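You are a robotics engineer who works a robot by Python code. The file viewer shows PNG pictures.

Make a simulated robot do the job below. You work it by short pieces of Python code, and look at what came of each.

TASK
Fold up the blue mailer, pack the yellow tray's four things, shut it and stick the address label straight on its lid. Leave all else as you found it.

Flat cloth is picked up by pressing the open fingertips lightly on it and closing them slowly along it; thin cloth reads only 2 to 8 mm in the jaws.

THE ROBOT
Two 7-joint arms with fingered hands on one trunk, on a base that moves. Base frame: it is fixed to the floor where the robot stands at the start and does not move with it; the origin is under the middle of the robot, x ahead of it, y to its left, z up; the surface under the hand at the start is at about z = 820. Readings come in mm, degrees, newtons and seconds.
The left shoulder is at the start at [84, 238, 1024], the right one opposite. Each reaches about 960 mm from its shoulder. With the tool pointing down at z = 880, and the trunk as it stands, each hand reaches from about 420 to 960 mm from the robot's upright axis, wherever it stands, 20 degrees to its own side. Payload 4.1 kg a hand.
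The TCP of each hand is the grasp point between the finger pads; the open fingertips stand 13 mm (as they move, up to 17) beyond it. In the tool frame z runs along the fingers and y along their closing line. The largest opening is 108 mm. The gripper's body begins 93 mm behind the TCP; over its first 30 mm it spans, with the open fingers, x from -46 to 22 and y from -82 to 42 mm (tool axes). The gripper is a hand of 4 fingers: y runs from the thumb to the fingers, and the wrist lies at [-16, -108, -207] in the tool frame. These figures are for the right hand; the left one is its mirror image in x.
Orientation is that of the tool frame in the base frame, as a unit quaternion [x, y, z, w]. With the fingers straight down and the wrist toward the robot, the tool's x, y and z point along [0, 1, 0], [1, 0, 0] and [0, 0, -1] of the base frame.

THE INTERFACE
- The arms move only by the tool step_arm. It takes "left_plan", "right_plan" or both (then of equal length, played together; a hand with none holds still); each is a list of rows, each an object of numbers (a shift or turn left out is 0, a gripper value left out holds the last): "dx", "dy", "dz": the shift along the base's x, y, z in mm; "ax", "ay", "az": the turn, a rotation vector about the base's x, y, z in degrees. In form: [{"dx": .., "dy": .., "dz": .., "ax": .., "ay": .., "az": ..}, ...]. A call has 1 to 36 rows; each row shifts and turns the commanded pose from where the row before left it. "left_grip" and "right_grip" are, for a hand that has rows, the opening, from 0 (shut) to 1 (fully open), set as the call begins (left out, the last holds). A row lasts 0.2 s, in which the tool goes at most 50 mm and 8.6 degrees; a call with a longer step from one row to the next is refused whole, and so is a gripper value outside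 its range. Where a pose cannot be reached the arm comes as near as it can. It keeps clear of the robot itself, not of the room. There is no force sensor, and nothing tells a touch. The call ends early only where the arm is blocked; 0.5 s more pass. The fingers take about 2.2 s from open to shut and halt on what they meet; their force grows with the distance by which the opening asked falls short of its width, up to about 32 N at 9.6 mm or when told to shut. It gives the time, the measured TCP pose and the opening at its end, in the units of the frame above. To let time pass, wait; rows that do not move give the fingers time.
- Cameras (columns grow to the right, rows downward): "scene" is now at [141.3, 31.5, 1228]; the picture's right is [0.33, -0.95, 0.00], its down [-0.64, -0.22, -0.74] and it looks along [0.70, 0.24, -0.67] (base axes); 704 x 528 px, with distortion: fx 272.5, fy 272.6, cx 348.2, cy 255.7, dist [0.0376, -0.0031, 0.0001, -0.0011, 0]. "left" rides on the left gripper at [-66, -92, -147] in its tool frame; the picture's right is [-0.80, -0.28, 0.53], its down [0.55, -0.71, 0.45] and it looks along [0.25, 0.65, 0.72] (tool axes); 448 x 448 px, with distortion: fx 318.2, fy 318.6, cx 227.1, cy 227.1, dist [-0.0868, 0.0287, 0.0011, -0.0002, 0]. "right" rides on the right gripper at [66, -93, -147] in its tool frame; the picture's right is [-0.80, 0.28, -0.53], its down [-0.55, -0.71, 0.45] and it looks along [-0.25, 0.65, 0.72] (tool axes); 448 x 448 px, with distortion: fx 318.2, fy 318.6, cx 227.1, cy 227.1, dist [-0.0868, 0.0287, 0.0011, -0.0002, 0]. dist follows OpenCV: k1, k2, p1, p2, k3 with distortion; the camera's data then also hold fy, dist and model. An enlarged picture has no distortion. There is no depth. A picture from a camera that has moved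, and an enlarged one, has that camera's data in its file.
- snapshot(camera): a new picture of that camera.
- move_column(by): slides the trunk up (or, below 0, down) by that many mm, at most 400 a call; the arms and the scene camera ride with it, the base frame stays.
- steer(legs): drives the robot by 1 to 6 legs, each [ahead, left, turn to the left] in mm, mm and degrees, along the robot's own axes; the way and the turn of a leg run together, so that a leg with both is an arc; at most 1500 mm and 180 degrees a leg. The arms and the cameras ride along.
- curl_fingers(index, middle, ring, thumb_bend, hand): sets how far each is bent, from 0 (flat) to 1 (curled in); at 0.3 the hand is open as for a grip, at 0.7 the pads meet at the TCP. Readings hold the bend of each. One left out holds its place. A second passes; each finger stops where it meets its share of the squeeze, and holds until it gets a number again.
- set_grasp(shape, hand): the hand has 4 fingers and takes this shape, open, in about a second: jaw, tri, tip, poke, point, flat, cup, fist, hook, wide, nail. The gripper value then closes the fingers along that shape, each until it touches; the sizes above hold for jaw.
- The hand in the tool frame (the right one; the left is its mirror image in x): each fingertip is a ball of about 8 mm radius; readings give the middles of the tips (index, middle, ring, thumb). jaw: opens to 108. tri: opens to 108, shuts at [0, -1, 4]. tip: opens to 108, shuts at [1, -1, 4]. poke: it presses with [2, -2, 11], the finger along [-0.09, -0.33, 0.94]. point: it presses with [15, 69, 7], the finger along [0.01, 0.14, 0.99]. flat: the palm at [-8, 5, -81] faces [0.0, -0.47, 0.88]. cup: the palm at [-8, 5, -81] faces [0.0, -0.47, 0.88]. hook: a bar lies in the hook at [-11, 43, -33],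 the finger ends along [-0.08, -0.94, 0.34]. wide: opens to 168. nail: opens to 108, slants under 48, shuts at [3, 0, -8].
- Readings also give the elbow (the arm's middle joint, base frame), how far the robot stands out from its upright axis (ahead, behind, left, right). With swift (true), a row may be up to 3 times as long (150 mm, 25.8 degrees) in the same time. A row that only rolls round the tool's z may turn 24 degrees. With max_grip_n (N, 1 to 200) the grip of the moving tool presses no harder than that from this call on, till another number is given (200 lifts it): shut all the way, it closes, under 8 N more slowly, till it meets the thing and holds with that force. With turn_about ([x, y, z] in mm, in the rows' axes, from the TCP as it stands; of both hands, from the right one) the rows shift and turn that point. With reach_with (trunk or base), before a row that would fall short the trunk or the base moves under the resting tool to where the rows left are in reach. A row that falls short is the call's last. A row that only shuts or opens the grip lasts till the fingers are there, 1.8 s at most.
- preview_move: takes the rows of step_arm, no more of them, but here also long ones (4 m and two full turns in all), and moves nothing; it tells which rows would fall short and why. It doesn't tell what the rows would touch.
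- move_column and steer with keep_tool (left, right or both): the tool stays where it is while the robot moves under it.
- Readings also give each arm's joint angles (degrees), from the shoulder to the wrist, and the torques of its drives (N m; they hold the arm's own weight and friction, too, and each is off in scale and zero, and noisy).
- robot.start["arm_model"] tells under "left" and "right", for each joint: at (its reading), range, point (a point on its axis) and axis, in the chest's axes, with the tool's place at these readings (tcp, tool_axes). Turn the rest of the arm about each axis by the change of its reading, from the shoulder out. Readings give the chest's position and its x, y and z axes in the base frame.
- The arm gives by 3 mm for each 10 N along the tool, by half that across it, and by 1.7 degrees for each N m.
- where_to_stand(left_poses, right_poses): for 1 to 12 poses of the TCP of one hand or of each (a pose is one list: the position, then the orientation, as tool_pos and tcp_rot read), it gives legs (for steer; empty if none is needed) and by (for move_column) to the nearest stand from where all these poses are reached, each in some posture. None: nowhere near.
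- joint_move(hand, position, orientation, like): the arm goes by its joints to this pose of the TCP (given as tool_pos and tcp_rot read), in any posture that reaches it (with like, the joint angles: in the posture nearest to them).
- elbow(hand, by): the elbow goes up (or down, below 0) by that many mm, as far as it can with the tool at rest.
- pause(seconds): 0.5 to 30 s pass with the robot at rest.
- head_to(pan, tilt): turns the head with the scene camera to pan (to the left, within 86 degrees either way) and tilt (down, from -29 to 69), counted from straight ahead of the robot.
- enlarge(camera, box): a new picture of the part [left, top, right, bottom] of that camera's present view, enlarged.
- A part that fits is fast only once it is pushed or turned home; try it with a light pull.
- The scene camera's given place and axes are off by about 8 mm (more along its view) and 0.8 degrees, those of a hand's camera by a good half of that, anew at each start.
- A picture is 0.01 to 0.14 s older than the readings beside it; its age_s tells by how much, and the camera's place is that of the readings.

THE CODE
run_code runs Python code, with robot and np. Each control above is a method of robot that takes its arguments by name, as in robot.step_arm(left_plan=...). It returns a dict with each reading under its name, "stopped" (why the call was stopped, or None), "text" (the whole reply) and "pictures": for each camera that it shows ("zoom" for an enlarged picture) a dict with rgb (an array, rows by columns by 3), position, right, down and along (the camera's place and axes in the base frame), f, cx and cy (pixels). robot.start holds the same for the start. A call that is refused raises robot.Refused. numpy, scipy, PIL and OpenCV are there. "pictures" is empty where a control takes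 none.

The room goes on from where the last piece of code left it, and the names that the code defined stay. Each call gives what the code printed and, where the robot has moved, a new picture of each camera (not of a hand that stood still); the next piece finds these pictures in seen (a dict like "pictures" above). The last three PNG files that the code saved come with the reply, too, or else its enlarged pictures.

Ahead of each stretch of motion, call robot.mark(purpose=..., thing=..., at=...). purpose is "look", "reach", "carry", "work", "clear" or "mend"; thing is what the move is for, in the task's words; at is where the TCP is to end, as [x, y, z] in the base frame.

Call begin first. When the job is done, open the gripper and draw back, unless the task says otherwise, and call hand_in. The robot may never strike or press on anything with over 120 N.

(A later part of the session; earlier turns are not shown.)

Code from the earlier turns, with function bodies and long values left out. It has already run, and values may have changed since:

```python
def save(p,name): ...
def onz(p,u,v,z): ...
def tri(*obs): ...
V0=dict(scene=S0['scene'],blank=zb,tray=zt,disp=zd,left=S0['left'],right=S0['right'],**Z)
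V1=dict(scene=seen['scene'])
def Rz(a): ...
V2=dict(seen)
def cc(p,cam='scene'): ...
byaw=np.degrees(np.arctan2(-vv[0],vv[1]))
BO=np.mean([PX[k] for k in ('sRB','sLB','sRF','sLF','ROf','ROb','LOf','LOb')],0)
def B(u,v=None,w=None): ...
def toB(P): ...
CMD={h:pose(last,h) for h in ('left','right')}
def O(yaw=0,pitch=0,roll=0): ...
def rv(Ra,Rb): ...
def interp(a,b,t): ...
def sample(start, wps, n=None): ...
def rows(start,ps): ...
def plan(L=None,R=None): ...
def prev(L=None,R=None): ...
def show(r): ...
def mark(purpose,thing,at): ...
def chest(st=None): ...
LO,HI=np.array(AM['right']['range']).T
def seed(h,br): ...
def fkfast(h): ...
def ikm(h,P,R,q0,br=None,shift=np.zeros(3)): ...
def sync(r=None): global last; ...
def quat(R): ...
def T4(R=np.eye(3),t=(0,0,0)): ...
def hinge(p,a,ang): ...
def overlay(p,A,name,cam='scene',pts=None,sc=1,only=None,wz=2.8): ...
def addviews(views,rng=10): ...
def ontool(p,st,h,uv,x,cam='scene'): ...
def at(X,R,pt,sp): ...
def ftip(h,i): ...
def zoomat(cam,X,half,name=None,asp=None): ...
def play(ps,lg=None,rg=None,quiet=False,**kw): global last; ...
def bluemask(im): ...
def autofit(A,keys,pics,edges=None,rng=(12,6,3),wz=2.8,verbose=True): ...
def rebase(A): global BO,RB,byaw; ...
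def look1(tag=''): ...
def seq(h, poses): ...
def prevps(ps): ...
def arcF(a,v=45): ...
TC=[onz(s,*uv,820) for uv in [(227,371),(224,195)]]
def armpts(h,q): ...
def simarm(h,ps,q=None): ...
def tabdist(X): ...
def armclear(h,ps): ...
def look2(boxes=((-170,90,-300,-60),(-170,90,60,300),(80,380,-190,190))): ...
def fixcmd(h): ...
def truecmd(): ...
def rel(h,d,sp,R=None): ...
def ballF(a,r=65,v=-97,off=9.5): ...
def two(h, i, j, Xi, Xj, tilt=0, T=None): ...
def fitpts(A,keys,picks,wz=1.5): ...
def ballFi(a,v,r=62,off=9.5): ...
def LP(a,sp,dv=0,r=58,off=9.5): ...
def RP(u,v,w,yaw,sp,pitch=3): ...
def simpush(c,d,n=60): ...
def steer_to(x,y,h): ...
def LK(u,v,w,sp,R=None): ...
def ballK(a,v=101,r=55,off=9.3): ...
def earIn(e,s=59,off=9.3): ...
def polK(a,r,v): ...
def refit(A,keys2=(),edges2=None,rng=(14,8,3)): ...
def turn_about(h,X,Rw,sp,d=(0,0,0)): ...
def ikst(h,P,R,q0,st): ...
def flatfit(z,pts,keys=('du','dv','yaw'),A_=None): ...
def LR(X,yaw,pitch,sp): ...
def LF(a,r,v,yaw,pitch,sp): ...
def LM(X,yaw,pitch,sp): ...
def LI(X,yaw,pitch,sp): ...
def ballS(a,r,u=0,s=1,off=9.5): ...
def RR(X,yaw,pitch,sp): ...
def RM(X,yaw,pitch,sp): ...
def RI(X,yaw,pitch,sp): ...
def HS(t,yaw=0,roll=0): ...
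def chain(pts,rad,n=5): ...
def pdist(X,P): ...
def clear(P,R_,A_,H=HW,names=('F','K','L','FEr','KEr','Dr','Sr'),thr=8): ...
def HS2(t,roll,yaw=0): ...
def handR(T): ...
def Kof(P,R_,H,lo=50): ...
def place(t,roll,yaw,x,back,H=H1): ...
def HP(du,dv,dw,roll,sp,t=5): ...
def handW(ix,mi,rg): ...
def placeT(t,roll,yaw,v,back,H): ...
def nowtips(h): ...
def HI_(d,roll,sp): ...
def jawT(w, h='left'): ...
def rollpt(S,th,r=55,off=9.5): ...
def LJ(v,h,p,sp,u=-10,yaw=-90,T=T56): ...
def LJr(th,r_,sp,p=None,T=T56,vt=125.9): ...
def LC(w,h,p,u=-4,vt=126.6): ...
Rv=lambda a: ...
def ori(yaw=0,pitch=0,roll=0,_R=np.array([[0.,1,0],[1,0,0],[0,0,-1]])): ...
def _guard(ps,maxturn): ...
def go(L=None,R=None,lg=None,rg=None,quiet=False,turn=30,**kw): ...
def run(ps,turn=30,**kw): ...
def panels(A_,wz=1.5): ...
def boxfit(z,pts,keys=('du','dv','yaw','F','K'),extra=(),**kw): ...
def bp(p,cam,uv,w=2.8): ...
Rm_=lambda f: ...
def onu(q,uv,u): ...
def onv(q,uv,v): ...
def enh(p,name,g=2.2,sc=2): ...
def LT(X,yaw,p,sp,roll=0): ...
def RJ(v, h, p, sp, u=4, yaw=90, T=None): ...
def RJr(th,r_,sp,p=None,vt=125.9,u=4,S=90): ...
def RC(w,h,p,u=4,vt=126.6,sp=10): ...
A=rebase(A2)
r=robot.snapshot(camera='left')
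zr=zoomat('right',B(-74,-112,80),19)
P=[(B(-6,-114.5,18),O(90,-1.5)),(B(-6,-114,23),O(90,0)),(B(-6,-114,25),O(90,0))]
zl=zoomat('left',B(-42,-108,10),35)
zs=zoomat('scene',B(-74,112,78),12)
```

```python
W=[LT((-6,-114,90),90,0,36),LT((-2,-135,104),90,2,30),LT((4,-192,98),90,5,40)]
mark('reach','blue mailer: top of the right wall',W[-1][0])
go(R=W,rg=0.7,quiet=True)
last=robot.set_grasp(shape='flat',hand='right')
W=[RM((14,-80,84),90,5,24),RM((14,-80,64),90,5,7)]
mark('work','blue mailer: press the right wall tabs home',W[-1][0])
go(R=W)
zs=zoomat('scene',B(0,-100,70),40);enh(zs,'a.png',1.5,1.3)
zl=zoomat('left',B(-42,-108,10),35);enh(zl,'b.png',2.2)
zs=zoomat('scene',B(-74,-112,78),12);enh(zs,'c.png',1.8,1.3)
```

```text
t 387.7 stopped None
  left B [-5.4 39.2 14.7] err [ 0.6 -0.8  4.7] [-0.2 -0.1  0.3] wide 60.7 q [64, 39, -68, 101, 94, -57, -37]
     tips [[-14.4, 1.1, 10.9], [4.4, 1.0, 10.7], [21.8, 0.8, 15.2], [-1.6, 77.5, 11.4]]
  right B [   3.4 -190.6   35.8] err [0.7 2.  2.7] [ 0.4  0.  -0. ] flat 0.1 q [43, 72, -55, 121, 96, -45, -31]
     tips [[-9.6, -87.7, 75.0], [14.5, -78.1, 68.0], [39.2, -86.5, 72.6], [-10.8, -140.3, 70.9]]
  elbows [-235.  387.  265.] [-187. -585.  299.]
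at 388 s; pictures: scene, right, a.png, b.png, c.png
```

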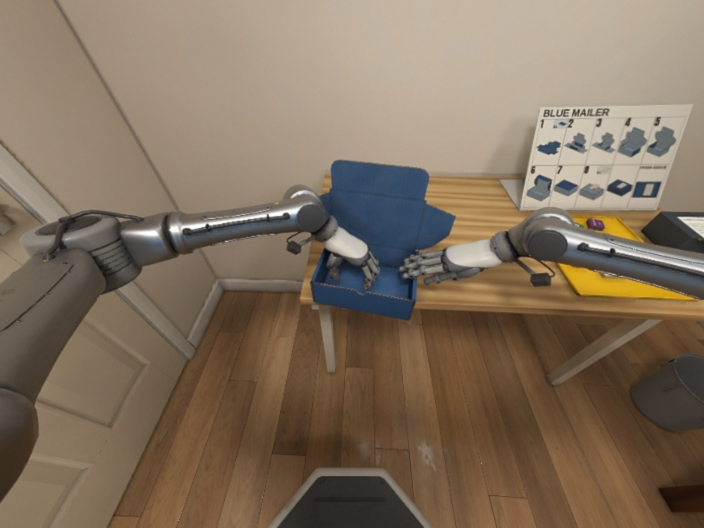

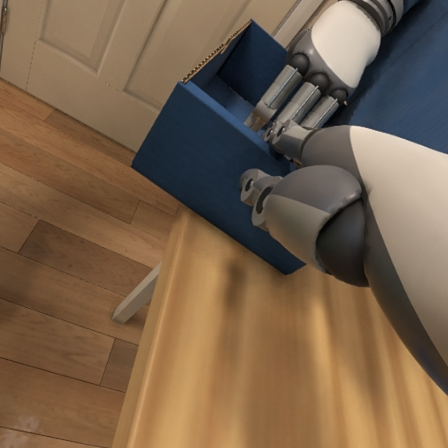

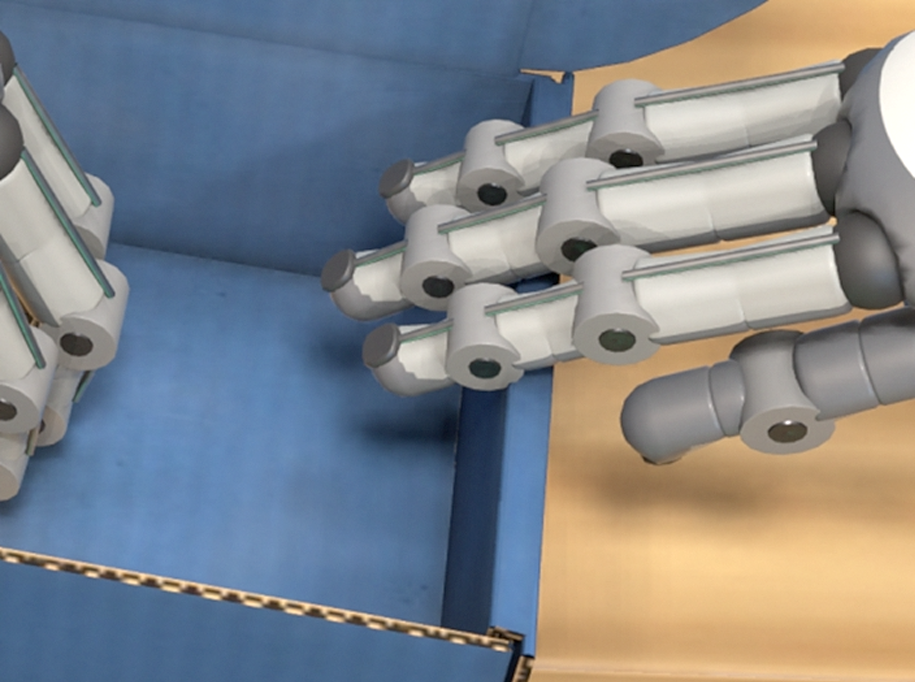

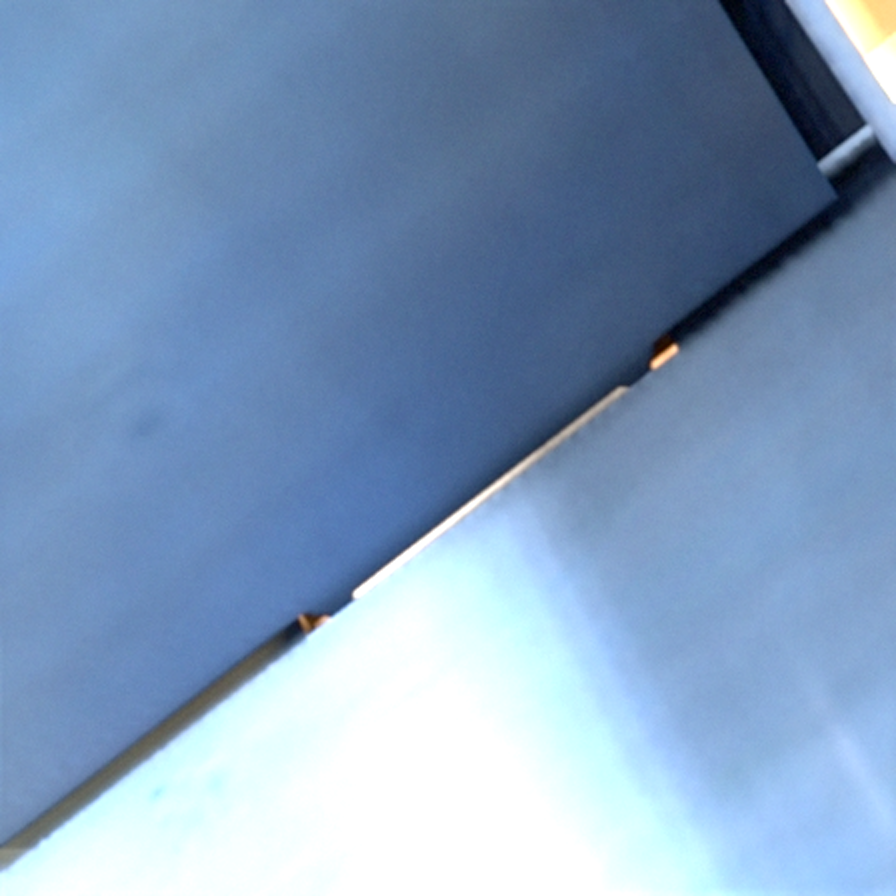

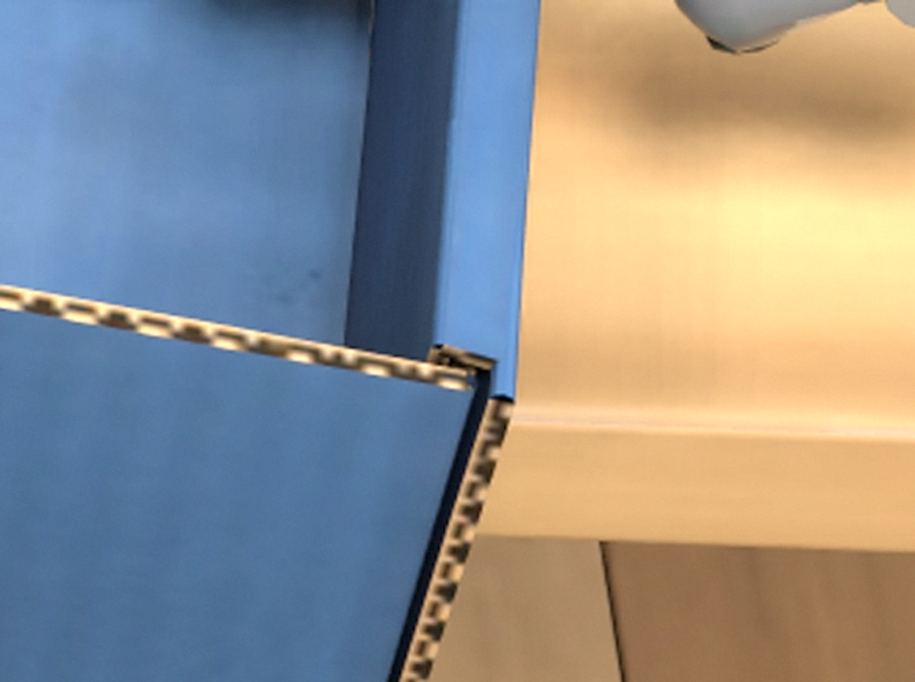

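```python
t0=np.array(last['right_joint torques'])
W=[RM((14,-80,42),90,4,7)]
mark('work','blue mailer: press the right wall tabs home',W[-1][0])
go(R=W);print(np.array(last['right_joint torques'])-t0)
zs=zoomat('scene',B(0,-100,70),40);enh(zs,'a.png',1.5,1.3)
zl=zoomat('left',B(-42,-108,10),35);enh(zl,'b.png',2.2)
zs=zoomat('scene',B(-74,-112,78),12);enh(zs,'c.png',1.8,1.3)
```

```text
t 388.8 stopped None
  left B [-5.6 39.4 14.7] err [ 0.4 -0.6  4.7] [-0.2 -0.2  0.3] wide 60.4 q [64, 39, -68, 100, 94, -57, -37]
     tips [[-14.6, 1.3, 10.9], [4.2, 1.2, 10.7], [21.6, 1.0, 15.3], [-1.8, 77.7, 11.4]]
  right B [   4.1 -188.3   26.2] err [ 1.4  4.8 13.2] [ 3.6 -1.  -0.1] flat 0.1 q [41, 72, -54, 120, 95, -42, -34]
     tips [[-10.1, -86.0, 70.4], [14.8, -77.2, 63.2], [39.2, -85.3, 71.3], [-10.8, -139.4, 62.9]]
  elbows [-236.  384.  269.] [-189. -584.  294.]
[-11.58  -0.5   -9.17  -2.47  -0.6   -3.52  -0.1 ]
at 389 s; pictures: scene, right, a.png, b.png, c.png
```

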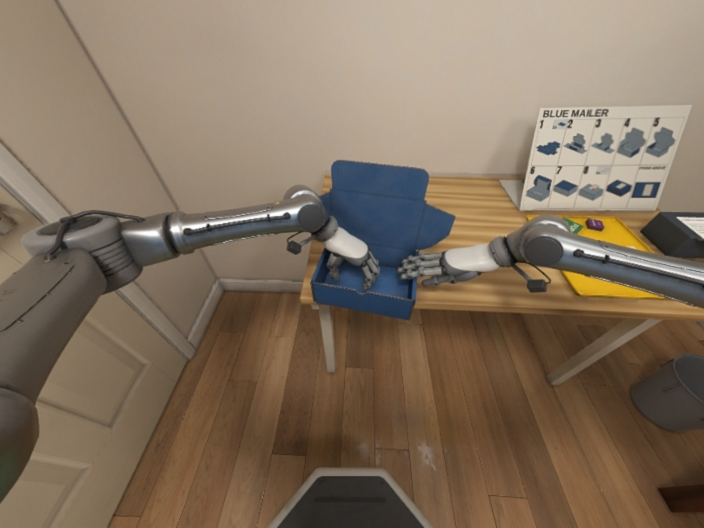

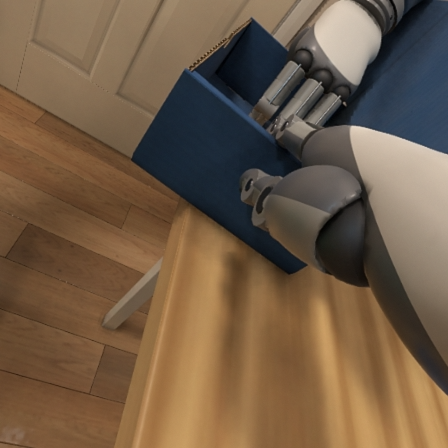

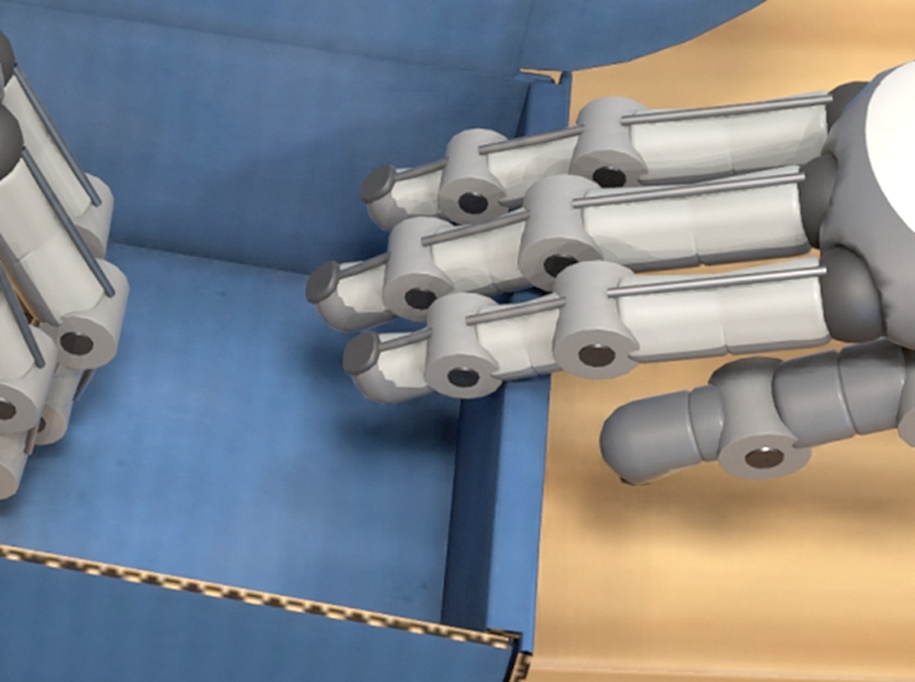

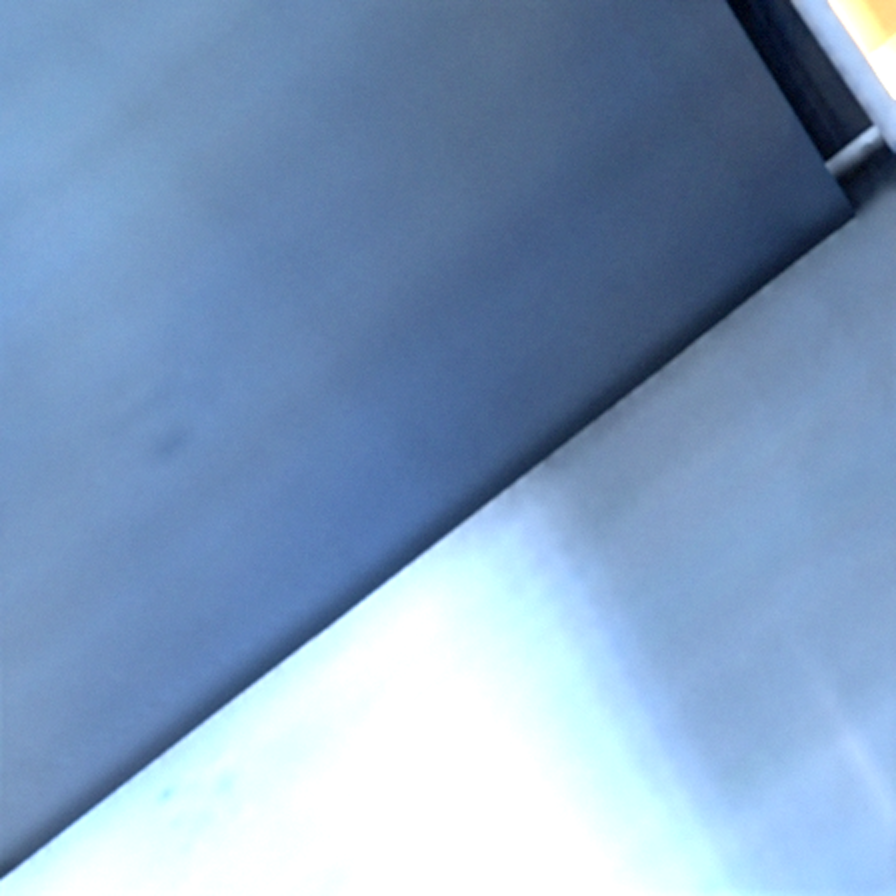

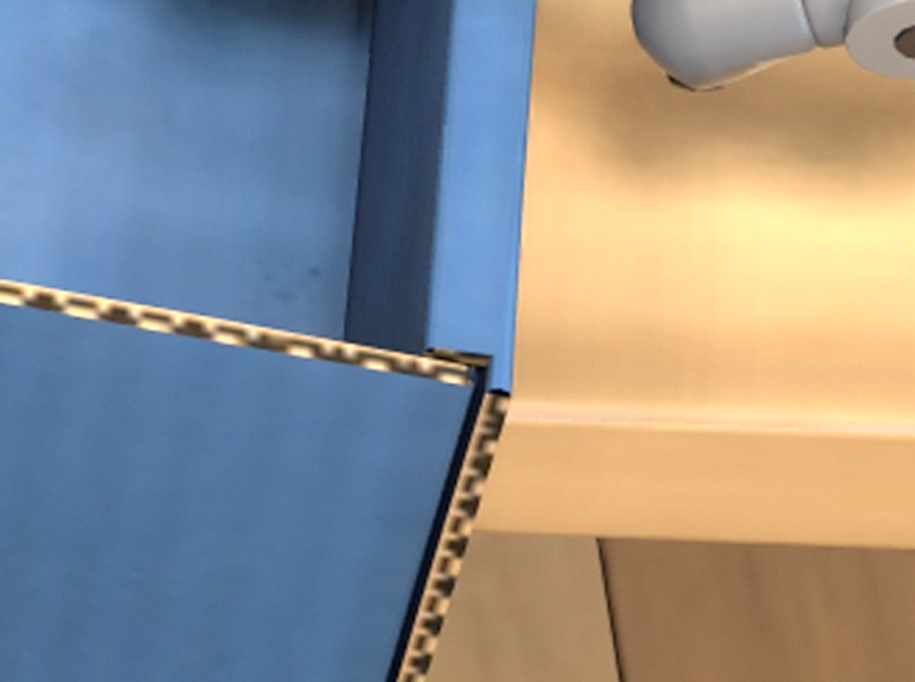

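```python
W=[RM((14,-80,70),90,5,14),RM((14,-80,88),90,5,18)]
mark('clear','blue mailer: right wall',W[-1][0])
go(R=W)
zl=zoomat('left',B(-42,-108,10),35);enh(zl,'b.png',2.2)
zs=zoomat('scene',B(-74,-112,78),12);enh(zs,'c.png',1.8,1.3)
```

```text
t 389.9 stopped None
  left B [-5.2 38.9 14.8] err [ 0.8 -1.1  4.8] [-0.6 -0.1  0.3] wide 59.7 q [64, 39, -68, 101, 94, -56, -37]
     tips [[-14.2, 0.8, 11.3], [5.5, -0.2, 10.8], [22.0, 0.5, 15.5], [-1.4, 77.2, 11.2]]
  right B [   3.7 -192.2   57.5] err [1.  0.3 0.4] [ 0.2 -0.1 -0. ] flat 0.1 q [44, 74, -53, 122, 97, -46, -30]
     tips [[-9.5, -93.5, 88.8], [15.2, -79.8, 89.1], [38.4, -90.2, 90.6], [-10.6, -141.8, 92.4]]
  elbows [-237.  382.  265.] [-188. -588.  311.]
at 390 s; pictures: scene, right, b.png, c.png
```

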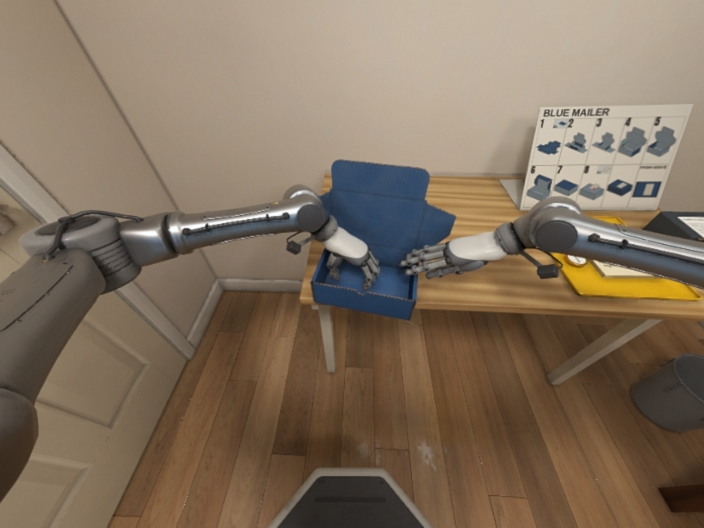

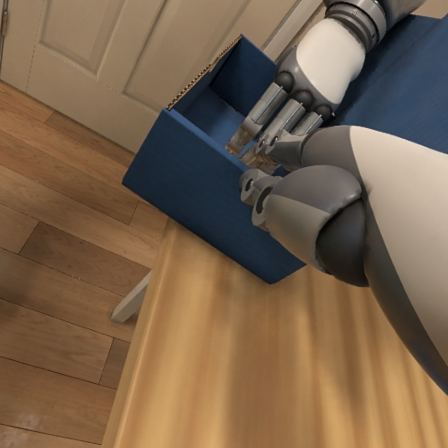

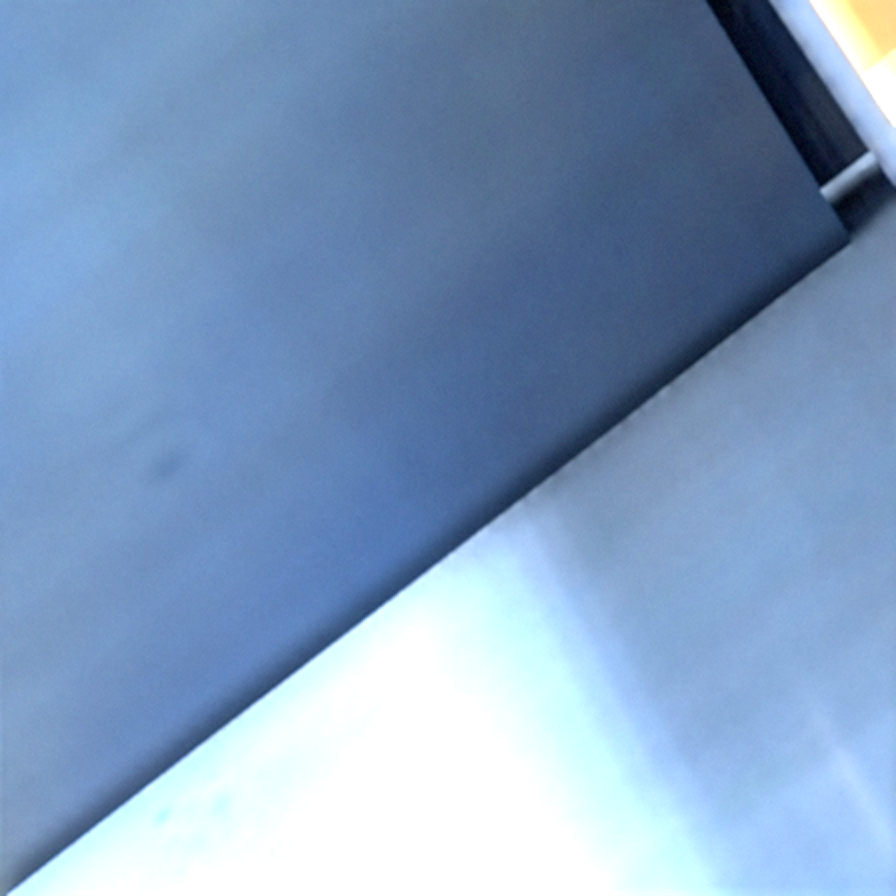

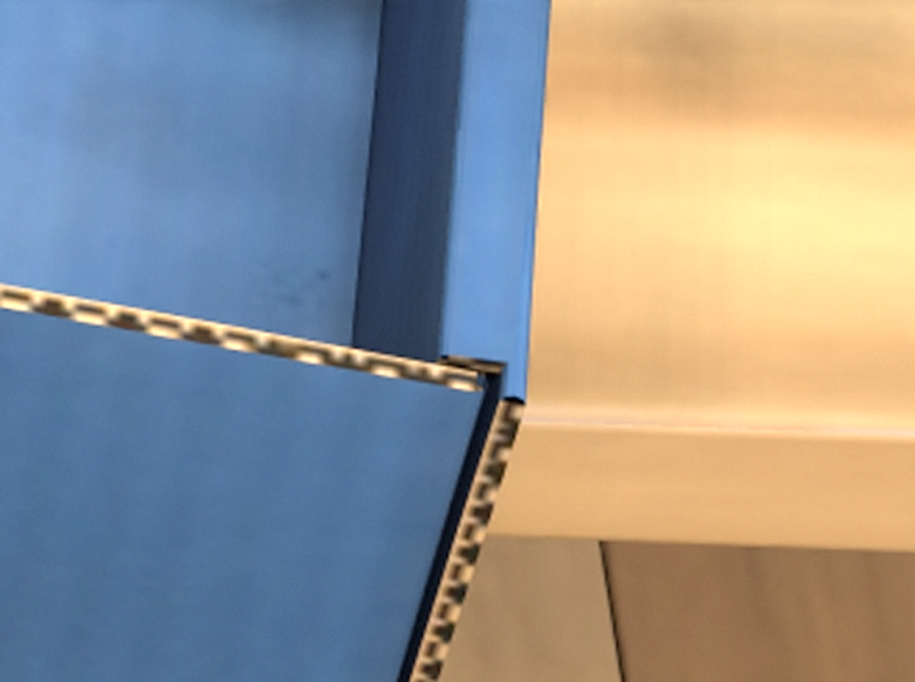

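```python
Lw=[LT((-12,40,70),-90,0,34),LT((-24,70,104),-90,1,40),LT((-26,192,100),-90,5,48)]
Rw_=[LT((0,-150,108),90,2,14)]
print(prev(Lw,Rw_)[1][:50])
mark('reach','blue mailer: top of the left wall',Lw[-1][0])
go(L=Lw,R=Rw_,quiet=True)
last=robot.set_grasp(shape='flat',hand='left')
W=[LM((-15,80,80),-90,5,26),LM((-15,80,66),-90,5,9),LM((-15,80,42),-90,4,7)]
mark('work','blue mailer: press the left wall tabs home',W[-1][0])
go(L=W)
zs=zoomat('scene',B(0,100,70),40);enh(zs,'a.png',1.5,1.3)
zr=zoomat('right',B(-42,108,5),25);enh(zr,'b.png',2.4)
zs=zoomat('scene',B(-74,112,78),12);enh(zs,'c.png',1.8,1.3)
```

```text
every row is in reach
left fingertips at the last 
t 394.8 stopped None
  left B [-24.1 190.4  24.3] err [ 1.5 -3.  11.3] [-3.8 -0.7 -0. ] flat 0.0 q [54, 54, -57, 98, 112, -63, -61]
     tips [[-37.2, 87.3, 71.6], [-13.3, 78.0, 64.0], [10.4, 86.0, 71.4], [-38.9, 141.3, 60.8]]
  right B [  -0.7 -148.8  106.6] err [-0.7  1.2 -1.4] [ 0.1  0.2 -0. ] flat 0.1 q [53, 70, -55, 125, 93, -52, -17]
     tips [[-12.0, -48.7, 132.1], [10.9, -34.9, 132.1], [35.0, -45.1, 136.2], [-14.9, -96.7, 138.8]]
  elbows [-319.  469.  272.] [-156. -562.  329.]
at 395 s; pictures: scene, right, left, a.png, b.png, c.png
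```

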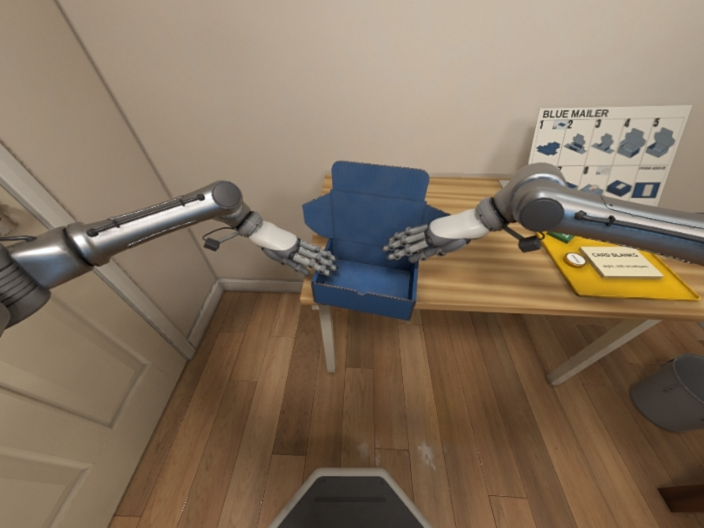

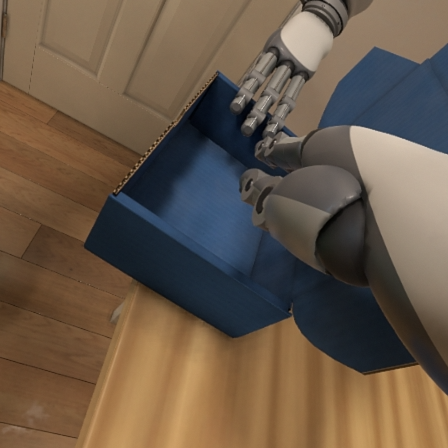

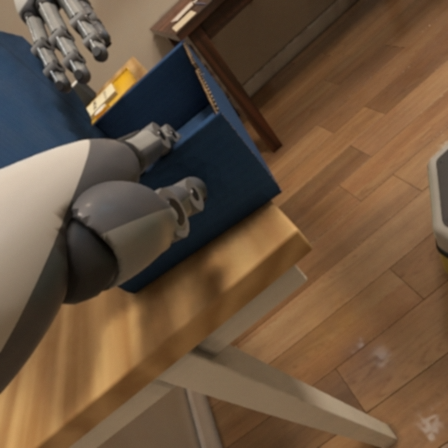

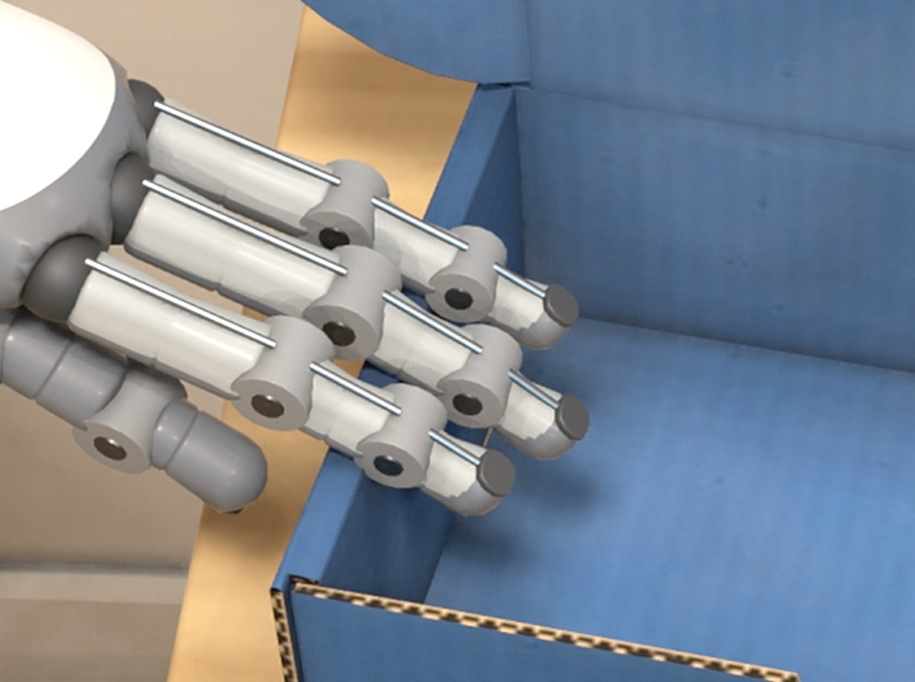

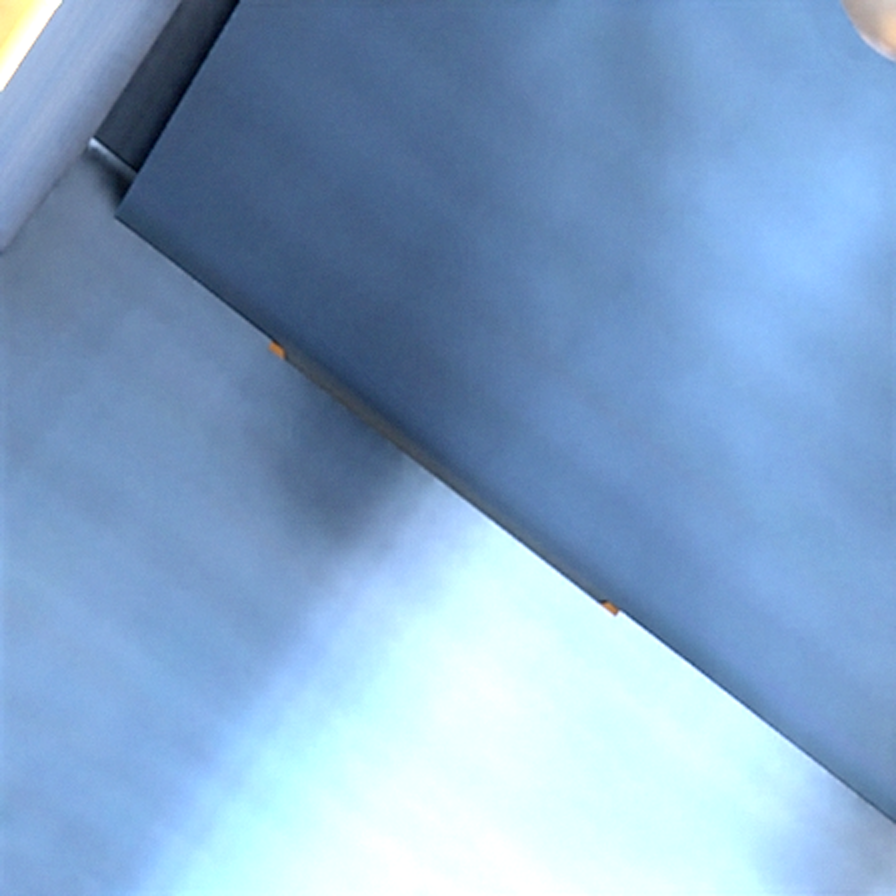

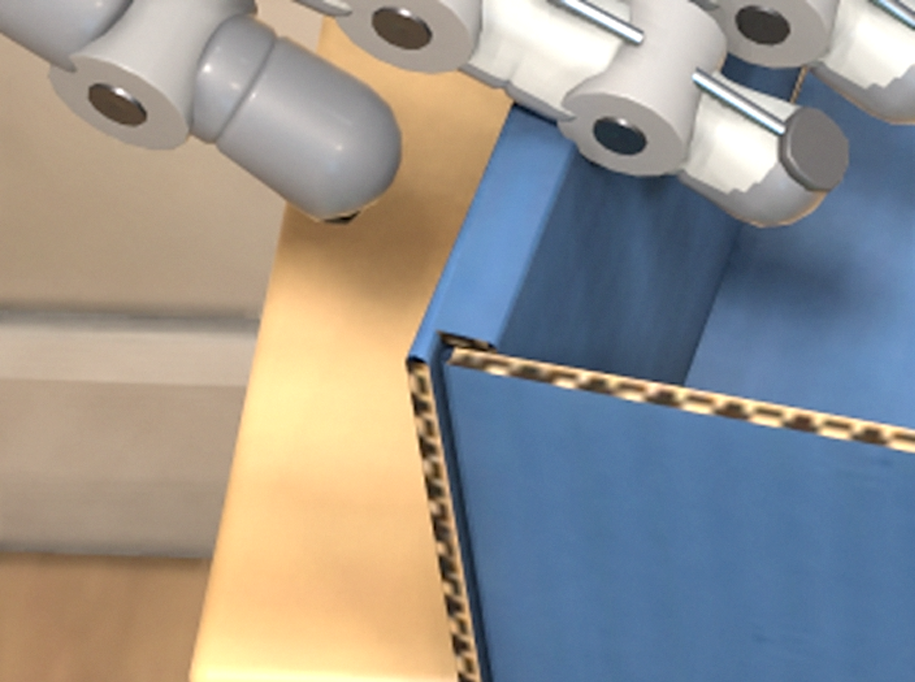

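```python
print({k:list(V.keys()) for k,V in dict(V0=V0,V1=V1,V2=V2).items()})
for n,p in (('a.png',V0['items']),('b.png',V1['items']),('c.png',V2['items'])):
    save(p,n);print(np.round(p['position']),p['f'])
print(np.round(TC), last['robot x, y, heading'],last['stands out'],last['chest position'])
```

```text
{'V0': ['scene', 'blank', 'tray', 'disp', 'left', 'right', 'a', 'b', 'c', 'd', 'mid', 'items', 'lh', 'rh', 'L1', 'L2', 'R1', 'R2', 'Lth'], 'V1': ['scene', 'blank', 'lh', 'items', 'tips'], 'V2': ['scene', 'right', 'left', 'a', 'b', 'c', 'blank', 'items', 'R1', 'R2', 'L1', 'lh', 'rh']}
[ 141.   32. 1228.] 1477.2
[ 103.   79. 1228.] 835.0
[  61.  572. 1341.] 982.6
[[ 203.  786.  820.]
 [ 790.  906.  820.]
 [ 430. -308.  820.]] [-284.5, 530.4, 14.2] [686.0, 289.0, 563.0, 626.0] [-281.3, 533.1, 1184.3]
at 395 s; pictures: a.png, b.png, c.png
```

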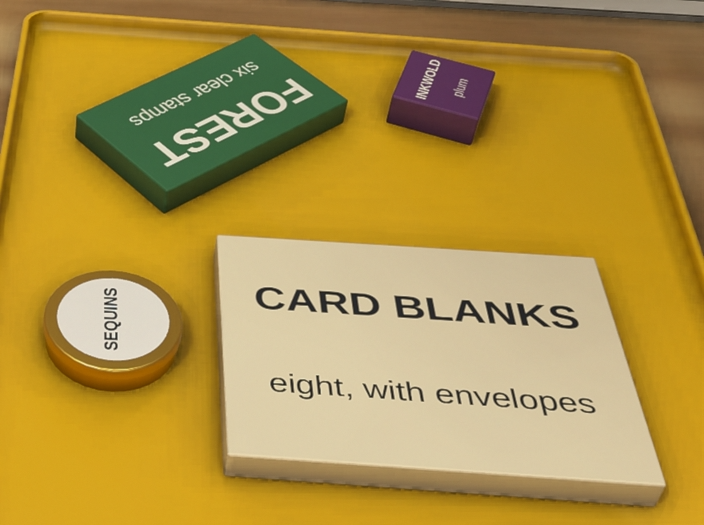

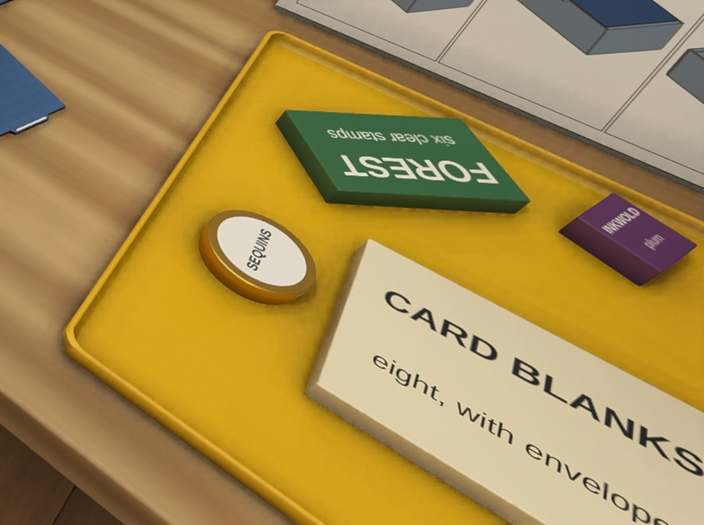

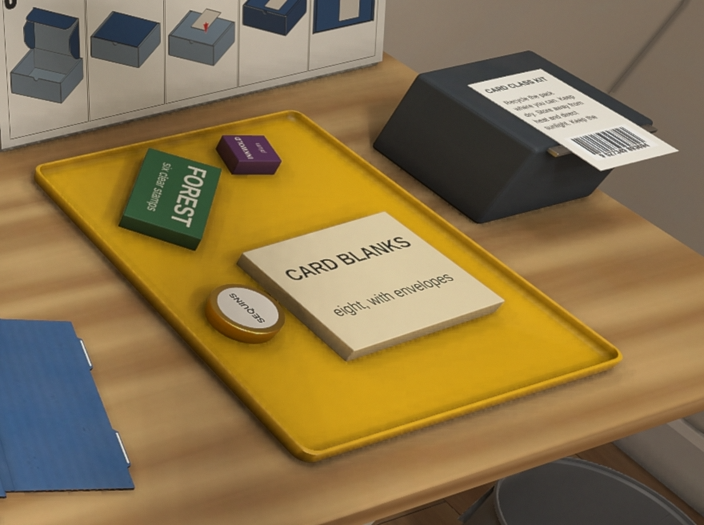

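```python
a,c=cc(V0['items']),cc(V2['items'])
def T2(n,ua,uc):
    X,e=tri((a,*ua),(c,*uc));print(n,X.round(1),e);return X
PK=np.array([T2('pack',*x) for x in [((217,236),(243,252)),((595,258),(387,212)),((665,486),(504,302)),((225,456),(354,347))]])
FO=np.array([T2('forest',*x) for x in [((76,118),(122,212)),((253,35),(147,149)),((348,96),(221,168)),((164,194),(198,237))]])
IK=np.array([T2('ink',*x) for x in [((412,51),(221,135)),((495,68),(264,135)),((477,119),(281,159)),((391,97),(238,160))]])
SQ=T2('seq',(113,319),(247,308))
TRc=np.array([T2('tray',*x) for x in [((30,14),(37,167)),((632,53),(293,112))]])
for n,Q in dict(PK=PK,FO=FO,IK=IK).items():
    d=np.roll(Q,-1,0)-Q;print(n,Q.mean(0).round(1),np.linalg.norm(d,axis=1).round(1),np.degrees(np.arctan2(d[:,1],d[:,0])).round(1))
tyaw=np.degrees(np.arctan2(*(TC[1]-TC[0])[[1,0]]));RT=Rz(tyaw);toT=lambda X:(np.asarray(X)-TC[0])@RT;TT=lambda *x:TC[0]+RT@np.array(x[0] if len(x)==1 else x,float)
print(tyaw,toT(TC).round())
for n,Q in dict(PK=PK,FO=FO,IK=IK,SQ=SQ,TR=TRc,box=BO).items(): print(n,toT(Q).round().tolist())
for uv in [(312,457),(621,357)]: print(toT(onz(c,*uv,830)).round())
save(V0['disp'],'a.png');save(V0['R2'],'b.png');save(V2['R2'],'c.png')
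```

```text
pack [552.7  78.2 836.5] [0.6, 0.6]
pack [584.1 -57.  837.6] [0.1, 0.1]
pack [484.7 -81.7 835.1] [0.2, 0.2]
pack [451.6  54.3 837.3] [1.7, 1.7]
forest [606.  148.4 835.9] [1.7, 1.7]
forest [685.5  89.8 835.2] [0.1, 0.1]
forest [651.3  43.6 837.9] [0.4, 0.4]
forest [572.4 103.  835.2] [1.6, 1.6]
ink [692.8  21.8 838.2] [0.4, 0.4]
ink [687.4 -12.8 840.4] [0.4, 0.4]
ink [653.5  -8.8 839.2] [1.0, 1.0]
ink [657.   26.4 838.8] [0.8, 0.8]
seq [498.4 104.7 835.6] [0.1, 0.1]
tray [674.2 189.6 832.5] [0.7, 0.7]
tray [731.8 -70.5 829.8] [1.3, 1.3]
PK [518.3  -1.5 836.6] [138.9 102.4 140.  103.9] [ -77.  -166.   103.6   13.3]
FO [628.8  96.2 836.1] [98.7 57.6 98.8 56.5] [ -36.4 -126.5  143.    53.4]
IK [672.7   6.6 839.2] [35.1 34.1 35.4 36.1] [-99.  173.3  84.4  -7.4]
11.500843612002209 [[    0.     0.     0.]
 [  600.     0.     0.]
 [    4. -1117.     0.]]
PK [[202.0, -763.0, 17.0], [206.0, -902.0, 18.0], [103.0, -907.0, 15.0], [98.0, -767.0, 17.0]]
FO [[268.0, -705.0, 16.0], [334.0, -779.0, 15.0], [292.0, -817.0, 18.0], [226.0, -743.0, 15.0]]
IK [[328.0, -847.0, 18.0], [316.0, -880.0, 20.0], [283.0, -869.0, 19.0], [294.0, -835.0, 19.0]]
SQ [154.0, -727.0, 16.0]
TR [[343.0, -679.0, 12.0], [348.0, -945.0, 10.0]]
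box [46.0, -164.0, 0.0]
[  38. -680.   10.]
[  41. -944.   10.]
at 395 s; pictures: a.png, b.png, c.png
```

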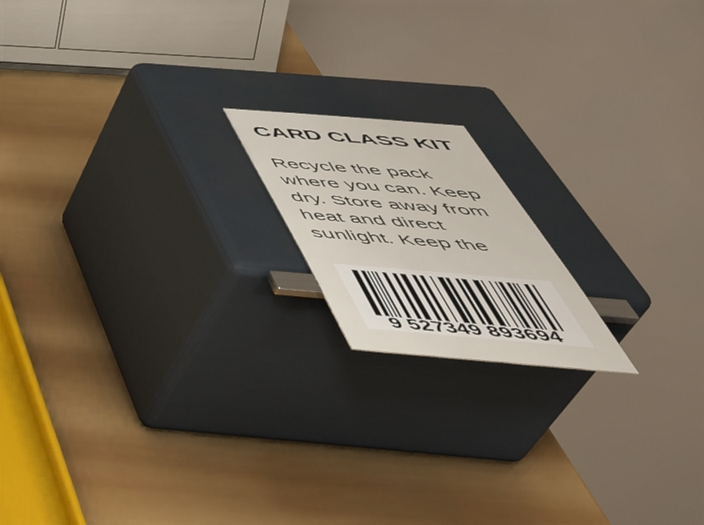

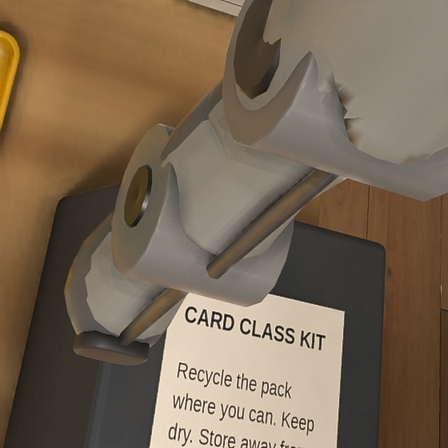

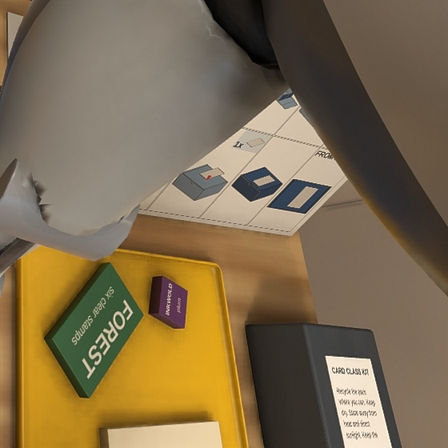

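```python
print(LO,HI)
d=cc(V0['disp'])
LB=np.array([tri((d,*ua),(c,*uc))[0] for ua,uc in [((223,108),(468,83)),((466,126),(542,69)),((638,373),(678,150)),((353,350),(598,170))]])
print(toT(LB).round(1),np.linalg.norm(np.roll(LB,-1,0)-LB,axis=1).round(1))
print(toT([*last['robot x, y, heading'][:2],820]),last['trunk travel left (down, up)'])
```

```text
[ -66.  -23. -147.    2. -164. -115. -172.] [170. 147. 147. 144. 164. 115. 172.]
[[  264.8 -1002.3    76.8]
 [  263.3 -1078.3    76.8]
 [  150.4 -1077.9    75.4]
 [  152.5 -1004.1    73. ]] [ 76.  112.9  73.9 112.4]
[-528.32 -153.44    0.  ] [-692.0, 248.0]
at 395 s; pictures: none, as the robot has not moved
```

```python
def OT(yaw=0,pitch=0,roll=0): return RT@ori(yaw,pitch,roll)
def stand(x,y,z=1185,dh=0): p=TT(x,y,0);return (p[0],p[1],tyaw+dh,z)
qR=np.array(last['right_joint angles'],float);qL=np.array(last['left_joint angles'],float)
keyR={'pack':(TT(152,-835,14),OT(1.5)),'inbox':(TT(177,-470,14),OT(0)),'overbox':(TT(160,-470,115),OT(0)),'forest':(TT(280,-761,12),OT(42)),'ink':(TT(305,-858,12),OT(-20)),'ink70':(TT(305,-858,12),OT(70)),'tin':(TT(154,-727,12),OT(10)),'label':(TT(165,-1040,76),OT(0,70))}
for st in [(-505,-470,1185),(-505,-500,1150),(-540,-520,1150)]:
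    print(st)
    for n,(P,R_) in keyR.items():
        q,e=ikst('right',P,R_,qR,stand(*st));print('  ',n,q.round().tolist(),round(e,1))
```

```text
(-505, -470, 1185)
   pack [30.0, 60.0, -41.0, 107.0, 38.0, -63.0, 49.0] 0.0
   inbox [59.0, 26.0, -70.0, 95.0, 27.0, -81.0, 80.0] 0.0
   overbox [77.0, 35.0, -80.0, 107.0, 43.0, -82.0, 92.0] 0.0
   forest [61.0, 50.0, -64.0, 71.0, 88.0, -45.0, -15.0] 0.0
   ink [53.0, 47.0, -56.0, 70.0, 39.0, -61.0, 60.0] 0.0
   ink70 [68.0, 35.0, -34.0, 21.0, 91.0, -77.0, -81.0] 26.3
   tin [35.0, 52.0, -46.0, 110.0, 34.0, -67.0, 48.0] 0.0
   label [6.0, 25.0, 31.0, 90.0, 110.0, -26.0, -83.0] 0.0
(-505, -500, 1150)
   pack [34.0, 60.0, -41.0, 112.0, 39.0, -68.0, 52.0] 0.0
   inbox [67.0, 25.0, -75.0, 95.0, 34.0, -82.0, 86.0] 0.0
   overbox [84.0, 33.0, -82.0, 105.0, 49.0, -82.0, 95.0] 0.0
   forest [63.0, 51.0, -64.0, 76.0, 85.0, -47.0, -8.0] 0.0
   ink [56.0, 47.0, -56.0, 75.0, 40.0, -66.0, 63.0] 0.0
   ink70 [71.0, 34.0, -35.0, 21.0, 91.0, -79.0, -78.0] 13.3
   tin [42.0, 53.0, -51.0, 113.0, 37.0, -70.0, 54.0] 0.0
   label [3.0, 29.0, 22.0, 100.0, 99.0, -15.0, -66.0] 0.0
(-540, -520, 1150)
   pack [40.0, 57.0, -46.0, 105.0, 40.0, -67.0, 52.0] 0.0
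   inbox [66.0, 19.0, -69.0, 84.0, 31.0, -81.0, 78.0] 0.0
   overbox [82.0, 28.0, -78.0, 95.0, 48.0, -82.0, 88.0] 0.0
   forest [69.0, 45.0, -68.0, 64.0, 91.0, -46.0, -14.0] 0.0
   ink [61.0, 42.0, -61.0, 64.0, 42.0, -62.0, 61.0] 0.0
   ink70 [72.0, 32.0, -36.0, 21.0, 91.0, -75.0, -76.0] 34.9
   tin [47.0, 50.0, -54.0, 106.0, 38.0, -69.0, 54.0] 0.0
   label [7.0, 30.0, 17.0, 97.0, 97.0, -10.0, -65.0] 0.0
at 395 s; pictures: none, as the robot has not moved
```

```python
Lw=[LM((-15,80,59),-90,5,5)]
Rw_=[RM((14,-80,84),90,5,36),RM((14,-80,59),90,5,12)]
mark('reach','blue mailer: both side walls',Rw_[-1][0])
go(L=Lw,R=Rw_)
tgt=stand(-505,-455);legs=steer_to(*tgt[:3]);print(legs)
def ride(r0,r1):
    x0,y0,h0=r0;x1,y1,h1=r1;Rr=Rz(h1-h0);return (lambda X:np.array([x1,y1,0])+Rr@(np.asarray(X)-[x0,y0,0])),Rr
f,Rr=ride(last['robot x, y, heading'],tgt[:3])
mark('carry','blue mailer: to the free place beside the tray',f(CMD['right'][0]))
b0=last['robot x, y, heading'];old={h:CMD[h] for h in CMD}
last=robot.steer(legs=legs);print(last['stopped'],last['robot x, y, heading'],[l for l in last['text'].split('\n') if l.split(':')[0] not in last])
f,Rr=ride(b0,last['robot x, y, heading'])
for h in CMD: CMD[h]=(f(old[h][0]),Rr@old[h][1])
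BO=f(BO);byaw+=last['robot x, y, heading'][2]-b0[2];RB=Rz(byaw)
show(last);truecmd()
zs=zoomat('scene',B(0,0,60),130);overlay(zs,A,'a.png',sc=1.5,only=['floor','F','K','Sl','L'])
```

```text
t 396.3 stopped None
  left B [-24.4 189.   35.1] err [ 1.2 -3.9  7.1] [-1.8 -0.4 -0. ] flat 0.0 q [55, 54, -57, 99, 111, -63, -59]
     tips [[-37.4, 90.1, 71.6], [-13.7, 78.8, 67.1], [9.9, 89.4, 70.5], [-38.9, 139.3, 70.8]]
  right B [   4.4 -190.6   32.5] err [1.7 1.9 4.4] [1.7 0.1 0.2] flat 0.1 q [42, 72, -54, 120, 97, -44, -33]
     tips [[-8.8, -86.9, 75.9], [14.6, -79.6, 67.3], [37.8, -88.6, 71.5], [-10.0, -141.2, 68.7]]
  elbows [-319.  467.  274.] [-186. -585.  300.]
[[16.23442426315617, -301.9526195795485, -2.6991563879977907]]
None [-200.8, 240.7, 12.1] []
t 407.8 stopped None
  left B [-24.7 191.   30.6] err [ 0.9 -1.8  2.6] [-0.7 -0.3 -0.1] flat 0.0 q [55, 54, -57, 99, 110, -64, -58]
     tips [[-38.4, 88.5, 69.9], [-14.0, 78.7, 63.3], [10.2, 87.6, 67.7], [-39.3, 140.7, 65.4]]
  right B [   3.7 -188.7   34.5] err [1.  3.8 6.4] [ 1.8 -0.2  0.3] flat 103.6 q [42, 72, -54, 120, 97, -44, -33]
     tips [[-8.3, -89.6, 72.1], [15.0, -77.9, 69.1], [37.8, -85.9, 73.0], [-11.0, -139.4, 70.7]]
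left cmd offset [ 1.7 -3.   2.9]
right cmd offset [1.1 1.7 9.5]
at 408 s; pictures: scene, right, left, a.png
```

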